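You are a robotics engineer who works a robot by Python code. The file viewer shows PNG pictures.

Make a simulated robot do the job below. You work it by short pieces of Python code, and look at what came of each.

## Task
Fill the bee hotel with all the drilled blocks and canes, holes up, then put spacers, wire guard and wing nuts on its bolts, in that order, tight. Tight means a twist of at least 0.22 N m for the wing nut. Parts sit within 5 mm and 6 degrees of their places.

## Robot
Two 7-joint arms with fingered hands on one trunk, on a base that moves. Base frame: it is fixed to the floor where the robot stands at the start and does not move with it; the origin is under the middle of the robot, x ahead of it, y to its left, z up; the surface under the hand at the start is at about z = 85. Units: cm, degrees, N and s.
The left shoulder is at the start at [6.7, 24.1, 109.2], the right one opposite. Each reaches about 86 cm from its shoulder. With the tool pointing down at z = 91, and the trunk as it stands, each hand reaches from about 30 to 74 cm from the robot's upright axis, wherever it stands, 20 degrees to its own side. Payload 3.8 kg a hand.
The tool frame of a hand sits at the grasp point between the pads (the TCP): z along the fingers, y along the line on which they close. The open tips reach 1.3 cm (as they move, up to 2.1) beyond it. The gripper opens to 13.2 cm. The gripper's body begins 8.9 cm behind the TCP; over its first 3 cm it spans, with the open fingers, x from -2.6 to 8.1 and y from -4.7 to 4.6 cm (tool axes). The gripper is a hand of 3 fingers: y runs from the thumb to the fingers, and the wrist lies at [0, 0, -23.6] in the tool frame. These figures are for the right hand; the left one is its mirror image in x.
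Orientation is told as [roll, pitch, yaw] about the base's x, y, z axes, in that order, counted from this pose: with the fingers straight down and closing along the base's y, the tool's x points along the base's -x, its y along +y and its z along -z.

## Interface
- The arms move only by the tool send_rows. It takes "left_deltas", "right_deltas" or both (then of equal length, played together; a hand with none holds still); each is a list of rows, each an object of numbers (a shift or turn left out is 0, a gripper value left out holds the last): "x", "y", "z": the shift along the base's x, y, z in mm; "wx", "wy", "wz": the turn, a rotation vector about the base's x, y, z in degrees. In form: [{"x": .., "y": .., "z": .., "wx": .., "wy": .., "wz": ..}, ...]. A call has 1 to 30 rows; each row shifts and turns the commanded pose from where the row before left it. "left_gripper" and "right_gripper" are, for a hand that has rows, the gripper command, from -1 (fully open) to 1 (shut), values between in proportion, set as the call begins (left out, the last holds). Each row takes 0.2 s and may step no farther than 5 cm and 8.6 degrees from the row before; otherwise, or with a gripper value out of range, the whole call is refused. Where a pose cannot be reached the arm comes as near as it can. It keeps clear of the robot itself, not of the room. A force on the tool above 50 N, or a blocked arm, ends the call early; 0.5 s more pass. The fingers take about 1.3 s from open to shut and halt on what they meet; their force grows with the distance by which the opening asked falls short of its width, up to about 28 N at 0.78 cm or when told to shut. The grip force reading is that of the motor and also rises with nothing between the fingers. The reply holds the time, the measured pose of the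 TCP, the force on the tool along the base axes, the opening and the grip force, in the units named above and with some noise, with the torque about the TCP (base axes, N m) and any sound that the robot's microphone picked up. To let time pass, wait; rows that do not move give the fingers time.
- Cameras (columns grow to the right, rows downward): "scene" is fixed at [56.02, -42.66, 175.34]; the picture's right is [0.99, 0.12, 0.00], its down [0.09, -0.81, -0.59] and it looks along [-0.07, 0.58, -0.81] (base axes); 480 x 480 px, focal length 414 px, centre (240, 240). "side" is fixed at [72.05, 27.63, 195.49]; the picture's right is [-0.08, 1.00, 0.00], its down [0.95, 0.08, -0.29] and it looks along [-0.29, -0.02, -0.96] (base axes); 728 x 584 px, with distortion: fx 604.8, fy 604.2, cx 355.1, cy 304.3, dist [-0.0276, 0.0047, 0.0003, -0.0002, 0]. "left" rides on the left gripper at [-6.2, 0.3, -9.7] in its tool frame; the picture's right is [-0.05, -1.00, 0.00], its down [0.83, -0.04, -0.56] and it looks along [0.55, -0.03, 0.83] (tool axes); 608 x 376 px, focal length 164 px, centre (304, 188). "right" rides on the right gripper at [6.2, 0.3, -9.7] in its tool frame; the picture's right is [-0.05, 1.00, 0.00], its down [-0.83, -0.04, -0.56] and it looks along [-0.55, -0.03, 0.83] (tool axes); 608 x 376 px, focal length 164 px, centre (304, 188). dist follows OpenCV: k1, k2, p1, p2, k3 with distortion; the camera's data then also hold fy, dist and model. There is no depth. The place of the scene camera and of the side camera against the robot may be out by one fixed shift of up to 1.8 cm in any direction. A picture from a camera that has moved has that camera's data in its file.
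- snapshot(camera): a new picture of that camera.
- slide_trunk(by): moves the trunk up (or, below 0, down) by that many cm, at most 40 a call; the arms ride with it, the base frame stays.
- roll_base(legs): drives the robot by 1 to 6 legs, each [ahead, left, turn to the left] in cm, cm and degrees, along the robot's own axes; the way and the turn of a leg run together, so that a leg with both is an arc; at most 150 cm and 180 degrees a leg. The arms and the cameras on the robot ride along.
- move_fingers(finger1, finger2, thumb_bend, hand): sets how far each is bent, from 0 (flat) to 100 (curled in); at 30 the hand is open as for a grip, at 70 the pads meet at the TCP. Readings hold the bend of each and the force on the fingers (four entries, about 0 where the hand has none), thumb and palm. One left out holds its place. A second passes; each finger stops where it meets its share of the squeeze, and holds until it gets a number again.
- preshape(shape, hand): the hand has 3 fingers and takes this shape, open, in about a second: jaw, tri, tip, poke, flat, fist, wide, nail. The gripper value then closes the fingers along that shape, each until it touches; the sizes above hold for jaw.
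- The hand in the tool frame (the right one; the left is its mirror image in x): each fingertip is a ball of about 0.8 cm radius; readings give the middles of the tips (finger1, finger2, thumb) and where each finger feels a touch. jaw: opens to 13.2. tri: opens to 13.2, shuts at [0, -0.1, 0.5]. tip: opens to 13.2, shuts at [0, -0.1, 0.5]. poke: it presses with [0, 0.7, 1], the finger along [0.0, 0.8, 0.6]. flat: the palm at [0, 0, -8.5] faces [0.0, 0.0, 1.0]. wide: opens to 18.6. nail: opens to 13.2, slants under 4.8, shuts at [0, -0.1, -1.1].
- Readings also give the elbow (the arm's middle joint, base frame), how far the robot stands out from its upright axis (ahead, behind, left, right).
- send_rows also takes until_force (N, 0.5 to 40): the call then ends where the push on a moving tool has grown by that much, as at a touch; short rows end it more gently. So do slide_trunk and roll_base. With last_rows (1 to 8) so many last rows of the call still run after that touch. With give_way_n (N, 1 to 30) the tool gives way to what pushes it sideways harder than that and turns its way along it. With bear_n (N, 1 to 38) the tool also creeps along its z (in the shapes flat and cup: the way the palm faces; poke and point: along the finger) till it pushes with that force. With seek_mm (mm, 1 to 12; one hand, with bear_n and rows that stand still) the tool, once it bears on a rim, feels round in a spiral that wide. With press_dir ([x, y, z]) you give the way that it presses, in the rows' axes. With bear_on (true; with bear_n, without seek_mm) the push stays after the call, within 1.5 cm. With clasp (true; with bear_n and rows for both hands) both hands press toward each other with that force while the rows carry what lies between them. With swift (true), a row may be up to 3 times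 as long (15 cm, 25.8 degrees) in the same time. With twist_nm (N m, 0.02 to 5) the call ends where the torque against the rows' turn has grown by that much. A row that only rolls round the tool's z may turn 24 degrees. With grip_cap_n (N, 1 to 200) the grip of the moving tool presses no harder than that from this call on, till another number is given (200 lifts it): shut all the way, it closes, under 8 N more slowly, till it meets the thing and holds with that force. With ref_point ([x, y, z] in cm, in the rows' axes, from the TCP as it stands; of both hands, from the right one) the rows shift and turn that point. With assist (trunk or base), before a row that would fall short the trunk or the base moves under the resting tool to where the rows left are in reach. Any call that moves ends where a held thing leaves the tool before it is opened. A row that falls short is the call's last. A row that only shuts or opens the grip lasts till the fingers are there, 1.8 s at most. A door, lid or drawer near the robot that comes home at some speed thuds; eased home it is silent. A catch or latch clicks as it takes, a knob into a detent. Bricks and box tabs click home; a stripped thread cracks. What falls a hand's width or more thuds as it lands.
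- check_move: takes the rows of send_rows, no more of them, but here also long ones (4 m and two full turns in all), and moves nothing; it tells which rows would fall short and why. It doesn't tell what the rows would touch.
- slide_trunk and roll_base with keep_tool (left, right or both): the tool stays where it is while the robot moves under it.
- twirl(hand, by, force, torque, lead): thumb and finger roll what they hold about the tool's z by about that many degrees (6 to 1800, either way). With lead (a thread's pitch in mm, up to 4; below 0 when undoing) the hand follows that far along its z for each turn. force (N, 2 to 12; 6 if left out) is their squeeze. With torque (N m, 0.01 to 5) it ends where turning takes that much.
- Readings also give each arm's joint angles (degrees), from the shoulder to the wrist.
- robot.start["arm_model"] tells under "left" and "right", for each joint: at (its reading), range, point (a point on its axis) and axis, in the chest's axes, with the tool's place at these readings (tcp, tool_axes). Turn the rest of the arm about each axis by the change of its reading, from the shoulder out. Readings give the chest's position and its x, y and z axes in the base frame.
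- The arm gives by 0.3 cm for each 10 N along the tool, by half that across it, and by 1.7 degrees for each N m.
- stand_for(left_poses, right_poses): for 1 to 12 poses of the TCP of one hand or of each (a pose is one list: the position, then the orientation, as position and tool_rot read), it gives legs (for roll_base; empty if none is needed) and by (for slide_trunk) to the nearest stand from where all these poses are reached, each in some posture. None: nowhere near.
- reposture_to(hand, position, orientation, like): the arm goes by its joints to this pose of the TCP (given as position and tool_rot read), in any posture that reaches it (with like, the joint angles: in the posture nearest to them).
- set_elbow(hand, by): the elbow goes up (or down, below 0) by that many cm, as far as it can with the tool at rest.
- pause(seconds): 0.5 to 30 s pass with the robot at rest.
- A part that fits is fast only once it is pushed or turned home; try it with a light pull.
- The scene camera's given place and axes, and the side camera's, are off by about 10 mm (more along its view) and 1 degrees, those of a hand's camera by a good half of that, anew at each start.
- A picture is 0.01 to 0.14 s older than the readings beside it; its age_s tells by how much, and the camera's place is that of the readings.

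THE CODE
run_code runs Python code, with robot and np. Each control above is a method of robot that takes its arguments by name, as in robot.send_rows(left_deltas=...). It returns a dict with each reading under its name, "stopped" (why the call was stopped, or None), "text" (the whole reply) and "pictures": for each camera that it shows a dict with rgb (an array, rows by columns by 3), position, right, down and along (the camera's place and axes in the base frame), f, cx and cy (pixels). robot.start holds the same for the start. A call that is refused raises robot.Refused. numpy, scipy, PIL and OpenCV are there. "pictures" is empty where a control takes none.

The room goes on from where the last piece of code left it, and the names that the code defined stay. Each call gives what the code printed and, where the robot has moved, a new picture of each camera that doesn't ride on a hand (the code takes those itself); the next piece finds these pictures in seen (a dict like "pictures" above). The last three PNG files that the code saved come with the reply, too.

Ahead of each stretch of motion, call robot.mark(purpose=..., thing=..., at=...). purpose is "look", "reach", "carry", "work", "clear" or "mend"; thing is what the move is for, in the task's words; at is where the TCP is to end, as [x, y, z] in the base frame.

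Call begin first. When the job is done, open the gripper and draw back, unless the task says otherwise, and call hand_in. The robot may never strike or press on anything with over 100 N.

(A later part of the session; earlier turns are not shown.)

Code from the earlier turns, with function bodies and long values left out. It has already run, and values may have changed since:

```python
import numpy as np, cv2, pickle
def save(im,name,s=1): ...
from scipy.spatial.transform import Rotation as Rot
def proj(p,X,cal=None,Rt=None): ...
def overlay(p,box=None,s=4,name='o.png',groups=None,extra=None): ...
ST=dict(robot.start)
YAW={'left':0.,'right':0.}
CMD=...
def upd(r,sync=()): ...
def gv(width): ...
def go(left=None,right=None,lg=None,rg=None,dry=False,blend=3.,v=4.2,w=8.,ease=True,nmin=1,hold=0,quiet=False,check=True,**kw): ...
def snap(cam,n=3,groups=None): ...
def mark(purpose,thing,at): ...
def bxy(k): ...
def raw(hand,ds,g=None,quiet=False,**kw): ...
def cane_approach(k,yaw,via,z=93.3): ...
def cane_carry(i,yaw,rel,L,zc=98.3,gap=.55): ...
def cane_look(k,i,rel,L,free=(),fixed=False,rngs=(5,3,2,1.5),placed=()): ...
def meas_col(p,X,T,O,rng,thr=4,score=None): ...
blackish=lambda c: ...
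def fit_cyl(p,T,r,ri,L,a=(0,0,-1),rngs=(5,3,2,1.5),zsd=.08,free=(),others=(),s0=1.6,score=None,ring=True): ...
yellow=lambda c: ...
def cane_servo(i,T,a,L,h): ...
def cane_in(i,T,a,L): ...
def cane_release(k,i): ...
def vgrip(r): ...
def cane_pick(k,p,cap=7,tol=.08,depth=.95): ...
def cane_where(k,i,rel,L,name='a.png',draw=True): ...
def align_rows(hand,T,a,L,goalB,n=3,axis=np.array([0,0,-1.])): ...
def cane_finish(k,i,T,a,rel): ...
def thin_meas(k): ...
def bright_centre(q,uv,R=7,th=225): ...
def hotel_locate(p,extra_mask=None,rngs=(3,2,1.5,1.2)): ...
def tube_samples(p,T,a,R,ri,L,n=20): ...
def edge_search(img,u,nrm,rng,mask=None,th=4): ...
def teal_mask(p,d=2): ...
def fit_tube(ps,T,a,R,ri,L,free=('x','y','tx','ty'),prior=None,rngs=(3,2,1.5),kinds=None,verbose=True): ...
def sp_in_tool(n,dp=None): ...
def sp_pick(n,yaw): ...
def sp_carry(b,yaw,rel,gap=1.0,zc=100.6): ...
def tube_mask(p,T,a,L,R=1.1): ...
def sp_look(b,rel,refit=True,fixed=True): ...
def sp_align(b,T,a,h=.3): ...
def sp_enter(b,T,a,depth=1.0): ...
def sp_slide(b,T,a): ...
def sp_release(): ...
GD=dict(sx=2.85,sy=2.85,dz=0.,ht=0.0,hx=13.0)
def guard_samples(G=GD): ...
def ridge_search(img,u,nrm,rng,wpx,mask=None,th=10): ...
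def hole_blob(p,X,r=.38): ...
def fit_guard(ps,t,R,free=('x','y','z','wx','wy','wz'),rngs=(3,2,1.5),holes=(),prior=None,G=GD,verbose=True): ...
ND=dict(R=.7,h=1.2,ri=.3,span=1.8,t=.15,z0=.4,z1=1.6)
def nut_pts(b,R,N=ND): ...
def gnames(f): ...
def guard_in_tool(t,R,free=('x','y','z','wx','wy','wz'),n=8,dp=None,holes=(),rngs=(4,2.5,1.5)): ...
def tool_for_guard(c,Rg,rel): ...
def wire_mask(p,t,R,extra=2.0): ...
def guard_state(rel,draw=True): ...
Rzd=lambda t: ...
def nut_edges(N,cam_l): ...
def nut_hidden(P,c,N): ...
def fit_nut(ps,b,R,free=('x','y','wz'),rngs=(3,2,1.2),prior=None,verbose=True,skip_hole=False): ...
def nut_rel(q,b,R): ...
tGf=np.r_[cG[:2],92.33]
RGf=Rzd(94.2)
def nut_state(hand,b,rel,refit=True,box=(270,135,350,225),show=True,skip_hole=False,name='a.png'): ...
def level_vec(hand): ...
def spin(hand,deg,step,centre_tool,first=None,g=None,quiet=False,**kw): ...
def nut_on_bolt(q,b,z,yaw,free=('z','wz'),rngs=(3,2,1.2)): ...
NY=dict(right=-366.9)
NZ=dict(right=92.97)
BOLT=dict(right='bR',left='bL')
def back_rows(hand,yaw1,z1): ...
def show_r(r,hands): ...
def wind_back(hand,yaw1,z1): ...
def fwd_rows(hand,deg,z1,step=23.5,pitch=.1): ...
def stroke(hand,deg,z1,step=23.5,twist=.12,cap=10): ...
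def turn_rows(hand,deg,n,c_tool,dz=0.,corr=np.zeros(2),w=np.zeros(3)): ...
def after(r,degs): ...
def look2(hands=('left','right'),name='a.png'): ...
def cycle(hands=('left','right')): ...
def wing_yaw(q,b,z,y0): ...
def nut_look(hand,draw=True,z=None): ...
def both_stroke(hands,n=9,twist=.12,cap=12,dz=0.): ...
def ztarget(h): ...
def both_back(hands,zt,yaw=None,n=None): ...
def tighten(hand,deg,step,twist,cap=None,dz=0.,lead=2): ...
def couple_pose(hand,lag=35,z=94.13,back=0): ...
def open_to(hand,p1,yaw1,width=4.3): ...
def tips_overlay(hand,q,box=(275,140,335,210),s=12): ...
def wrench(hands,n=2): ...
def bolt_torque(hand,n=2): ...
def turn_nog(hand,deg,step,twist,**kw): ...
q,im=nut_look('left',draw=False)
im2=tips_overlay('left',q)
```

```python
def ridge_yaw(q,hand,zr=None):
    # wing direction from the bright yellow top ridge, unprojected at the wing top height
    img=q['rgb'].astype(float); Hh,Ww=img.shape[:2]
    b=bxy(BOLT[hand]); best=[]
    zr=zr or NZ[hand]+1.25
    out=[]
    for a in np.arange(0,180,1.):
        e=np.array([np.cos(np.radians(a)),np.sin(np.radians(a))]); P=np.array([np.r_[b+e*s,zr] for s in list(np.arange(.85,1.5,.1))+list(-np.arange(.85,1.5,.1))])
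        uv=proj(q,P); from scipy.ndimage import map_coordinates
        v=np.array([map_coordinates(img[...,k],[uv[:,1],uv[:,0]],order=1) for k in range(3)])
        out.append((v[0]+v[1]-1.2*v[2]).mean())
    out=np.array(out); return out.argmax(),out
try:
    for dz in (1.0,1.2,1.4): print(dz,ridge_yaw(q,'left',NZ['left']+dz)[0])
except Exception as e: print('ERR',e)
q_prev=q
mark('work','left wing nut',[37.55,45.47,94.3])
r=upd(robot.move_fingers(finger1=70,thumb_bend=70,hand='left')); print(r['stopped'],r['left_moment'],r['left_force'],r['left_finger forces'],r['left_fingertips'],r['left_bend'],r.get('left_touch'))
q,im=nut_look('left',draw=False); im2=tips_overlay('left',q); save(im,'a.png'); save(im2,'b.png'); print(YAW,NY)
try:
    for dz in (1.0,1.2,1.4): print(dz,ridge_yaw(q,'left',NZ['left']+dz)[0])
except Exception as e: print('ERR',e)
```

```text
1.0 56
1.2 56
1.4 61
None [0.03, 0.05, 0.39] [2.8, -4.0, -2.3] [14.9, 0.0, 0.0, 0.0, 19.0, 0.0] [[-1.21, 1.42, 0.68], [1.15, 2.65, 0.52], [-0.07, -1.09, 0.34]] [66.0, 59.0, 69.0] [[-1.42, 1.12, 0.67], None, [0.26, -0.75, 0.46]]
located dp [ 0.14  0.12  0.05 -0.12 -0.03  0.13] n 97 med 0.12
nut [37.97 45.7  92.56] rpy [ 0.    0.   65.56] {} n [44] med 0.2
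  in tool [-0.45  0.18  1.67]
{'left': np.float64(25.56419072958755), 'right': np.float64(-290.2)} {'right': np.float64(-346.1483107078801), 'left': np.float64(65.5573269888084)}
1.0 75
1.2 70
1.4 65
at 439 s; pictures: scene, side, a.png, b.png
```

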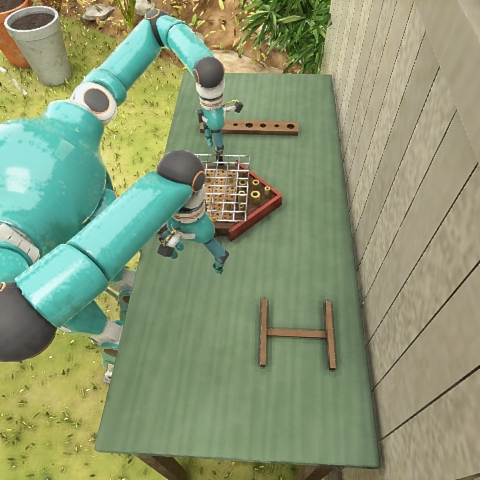

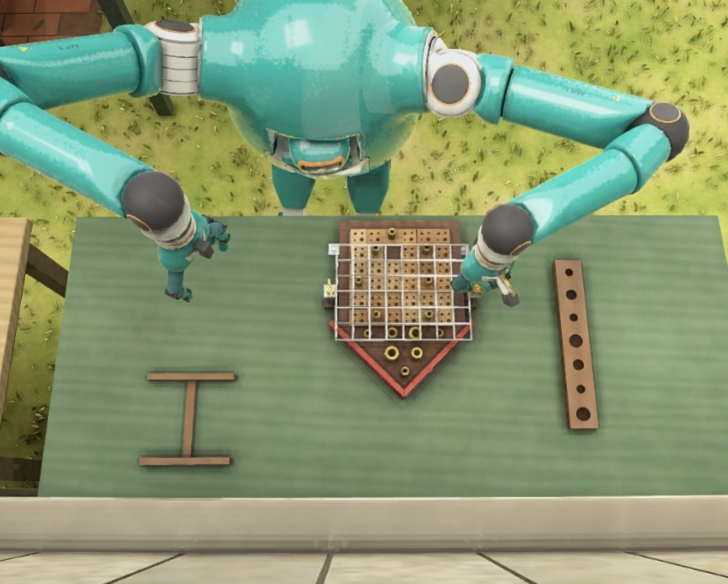

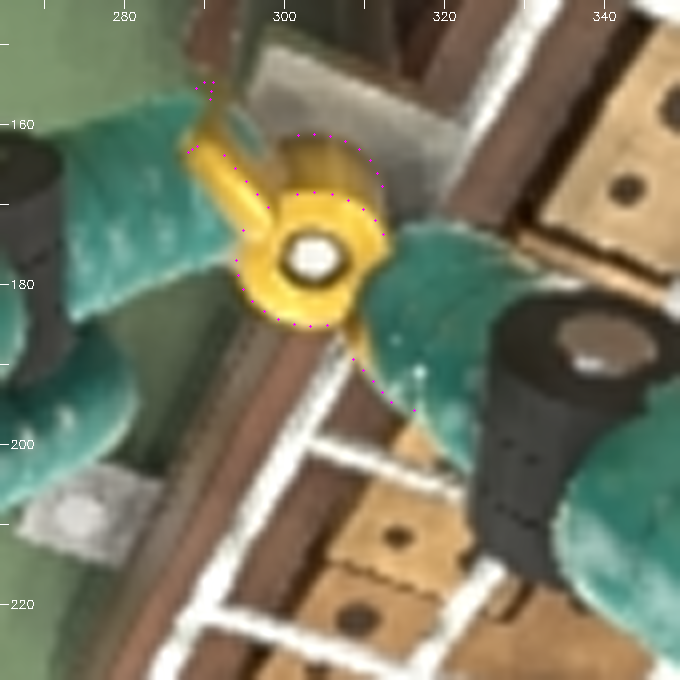

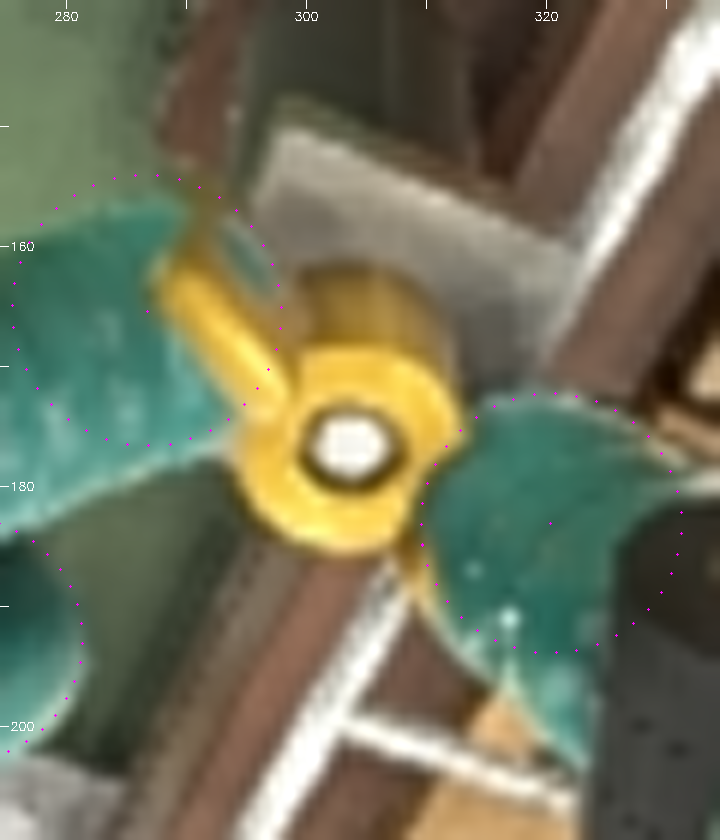

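```python
print([l for l in r['text'].split('\n') if not l.startswith(('left','right'))])
mark('clear','left wing nut',[36,57,106])
upd(r,sync=['left'])
r=raw('left',[[0,0,0],[0,0,0],[0,0,0],[0,0,.6],[0,0,1.2],[0,0,1.6]],g=gv(4.6),grip_cap_n=16)
print(r['stopped'])
q,im=nut_look('left',draw=False); save(im,'a.png')
if not r['stopped']:
    r=go(left=[[37.2,48,102,YAW['left']],[36,57,106,YAW['left']]],lg=-1)
    print(r['stopped'] if r else None)
```

```text
['clock: 439.1', 'trunk travel left (down, up): [-40.1, 8.0]', 'robot x, y, heading: [0.16, 15.15, 0.2]', 'stands out: [49.4, 28.0, 60.6, 48.5]', 'chest position: [3.32, 15.05, 110.14]', 'chest axes: [[0.9157, 0.0, -0.4018], [0.0001, 1.0, 0.0003], [0.4018, -0.0004, 0.9157]]']
t 441.6 stopped None
  left pos [37.61, 45.4, 97.79] rot [-0.4, -0.8, 25.0] cmd [37.61 45.55 97.72] F [-0.3, -0.3, -0.5] M [0.03, 0.02, 0.04] w 4.64 g 0.0 ff [0.0, 0.0, 0.0]
  * left joints allow a turn about the tool's z of: [160.0, -180.0]
  tips [[-1.22, 3.07, 0.54], [1.22, 3.08, 0.56], [0.01, -3.15, 0.4]] [56.0, 56.0, 56.0] [0.0, 0.0, 0.0, 0.1, 0.0, 0.0]
None
located dp [ 0.07 -0.09  0.03  0.02 -0.01 -0.01] n 98 med 0.07
nut [37.97 45.7  92.6 ] rpy [ 0.    0.   67.02] {} n [64] med 0.17
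  in tool [-0.42  0.18  5.19]
t 443.2 stopped None
  left pos [35.97, 57.17, 105.92] rot [0.2, 0.3, 24.8] cmd [ 36.  57. 106.] F [-0.6, -0.7, -0.7] M [0.02, 0.0, -0.03] w 13.09 g 0.0 ff [0.0, 0.0, 0.1]
  * left joints allow a turn about the tool's z of: [130.0, -230.0]
None
at 443 s; pictures: scene, side, a.png
```

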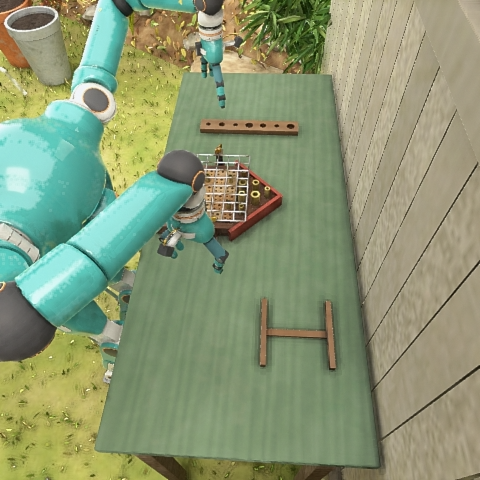

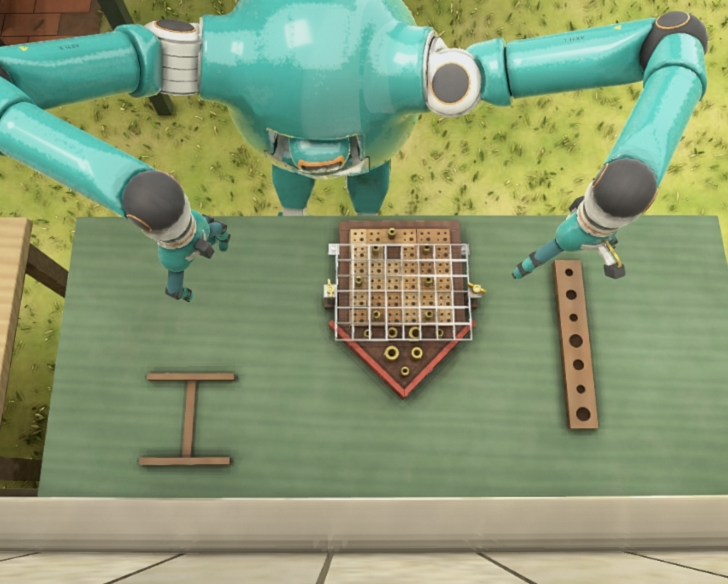

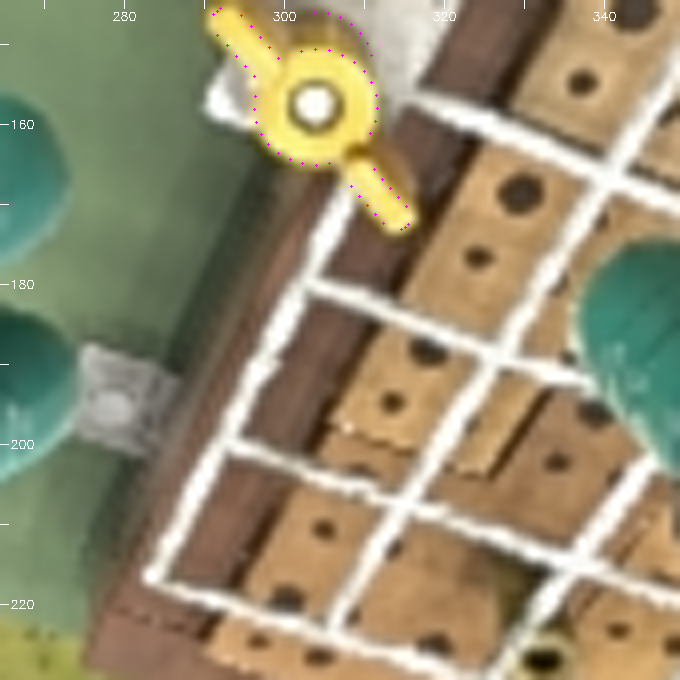

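```python
print(tGf,Rot.from_matrix(RGf).as_euler('xyz',degrees=True))
q_left_last=q
save(overlay(q,(270,120,345,195),10,None,[],np.zeros((0,3))),'a.png')
qs=snap('side',8)
import cv2
from PIL import Image
im=np.asarray(qs['rgb']).astype(np.uint8)[205:410,305:505]
Image.fromarray(cv2.resize(im,None,fx=5,fy=5,interpolation=cv2.INTER_CUBIC)).save('b.png')
ql=snap('left',6); qr=snap('right',6)
Image.fromarray(cv2.resize(np.vstack([np.asarray(ql['rgb']).astype(np.uint8),np.asarray(qr['rgb']).astype(np.uint8)]),None,fx=1.7,fy=1.7,interpolation=cv2.INTER_CUBIC)).save('c.png')
```

```text
[38.94 32.71 92.33] [ 0.   0.  94.2]
at 443 s; pictures: a.png, b.png, c.png
```

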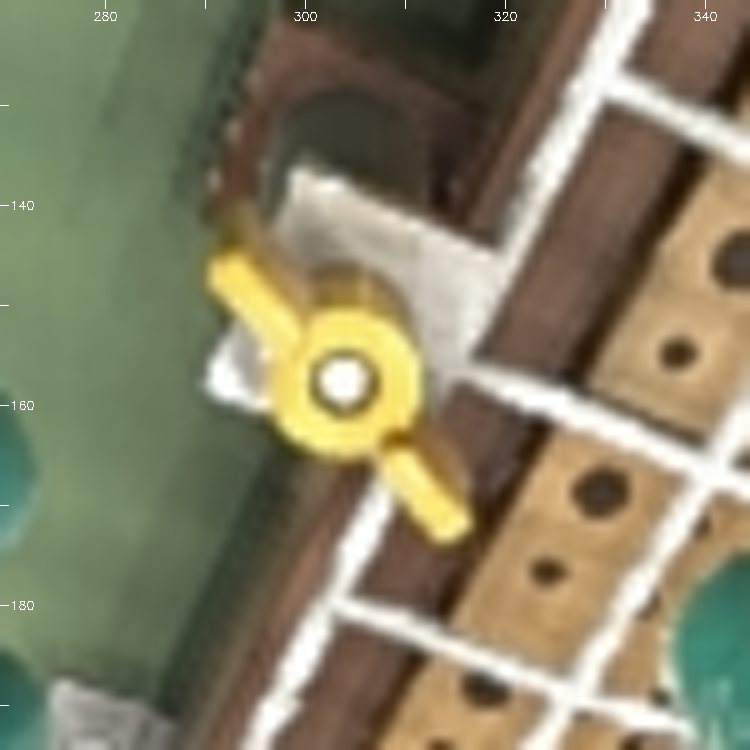

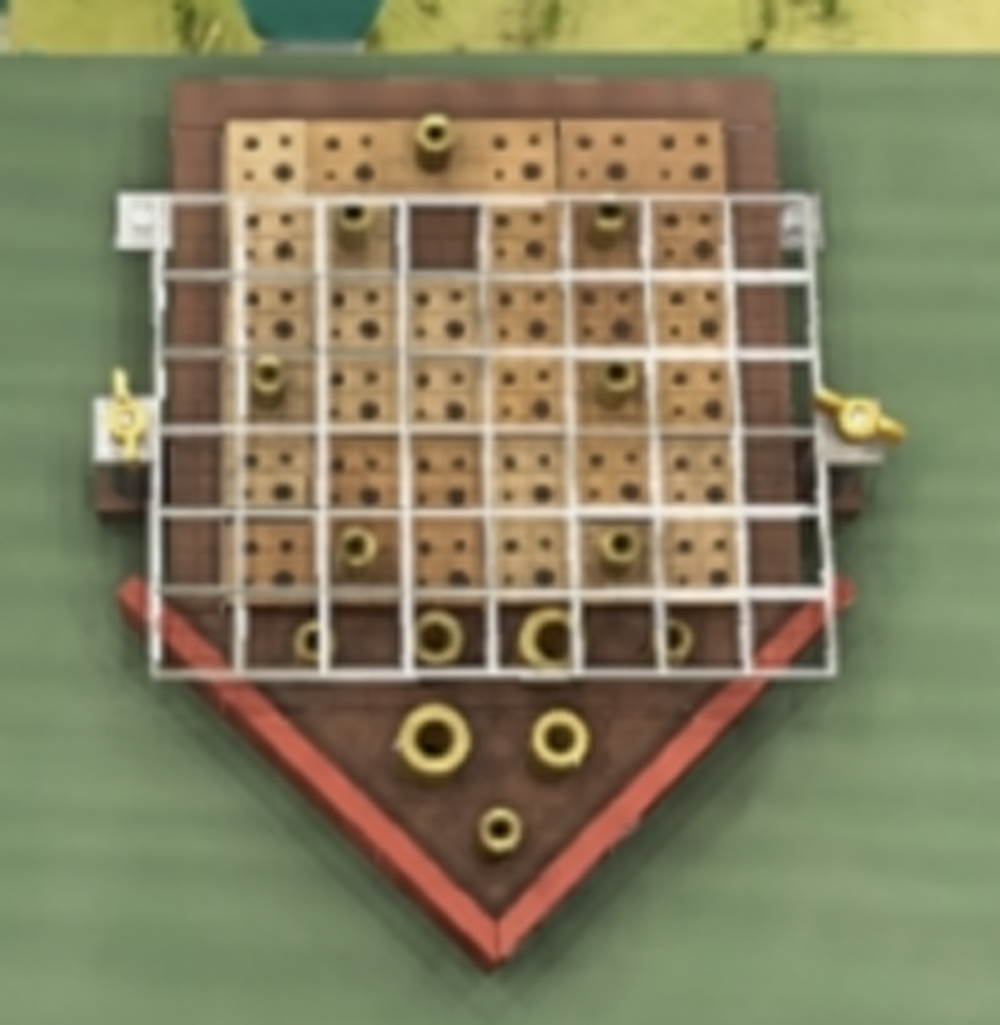

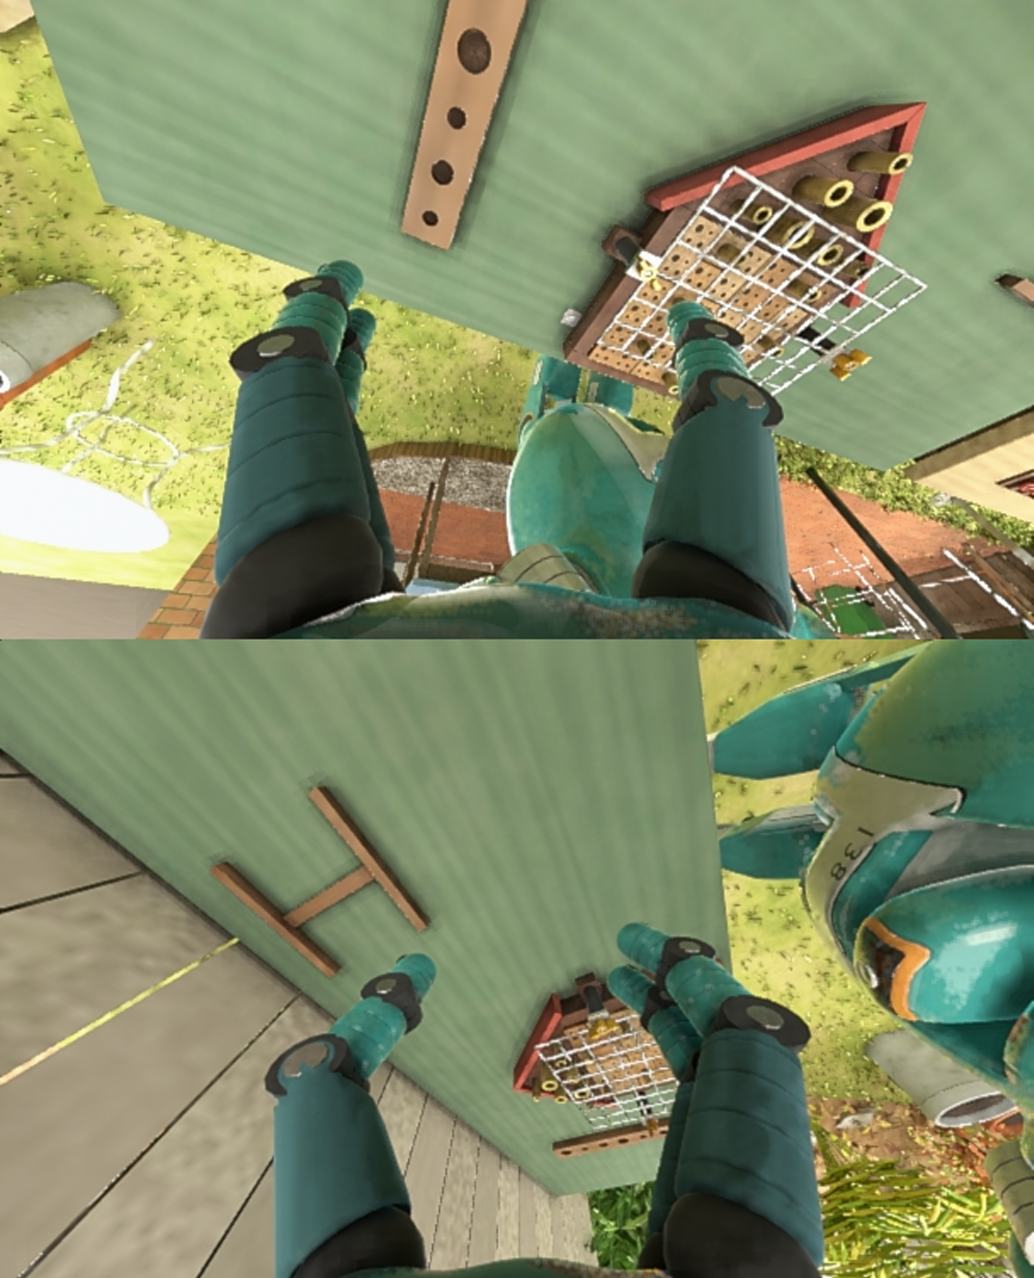

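```python
print(ND,GD)
print('wing underside z',NZ['left']+ND['z0'],'guard plane',tGf[2])
print({h:(ST[h+'_position'],ST[h+'_width'],ST[h+'_finger forces']) for h in ('left','right')})
```

```text
{'R': 0.7, 'h': 1.26, 'ri': 0.3, 'span': 1.7, 't': 0.17, 'z0': 0.4, 'z1': 1.7, 'st': 1.65} {'sx': 3.0, 'sy': 3.0, 'dz': 0.0, 'ht': 0.2, 'hx': 13.0}
wing underside z 93.00235288421159 guard plane 92.33
{'left': ([35.97, 57.17, 105.92], 13.09, [0.0, 0.0, 0.1, 0.0, 0.0, 0.1]), 'right': ([41.81, 0.06, 106.13], 7.84, [0.1, 0.1, 0.0, 0.0, 0.0, 0.0])}
at 443 s; pictures: none, as the robot has not moved
```

Request:
hand_in()

```text
Handed in.
```

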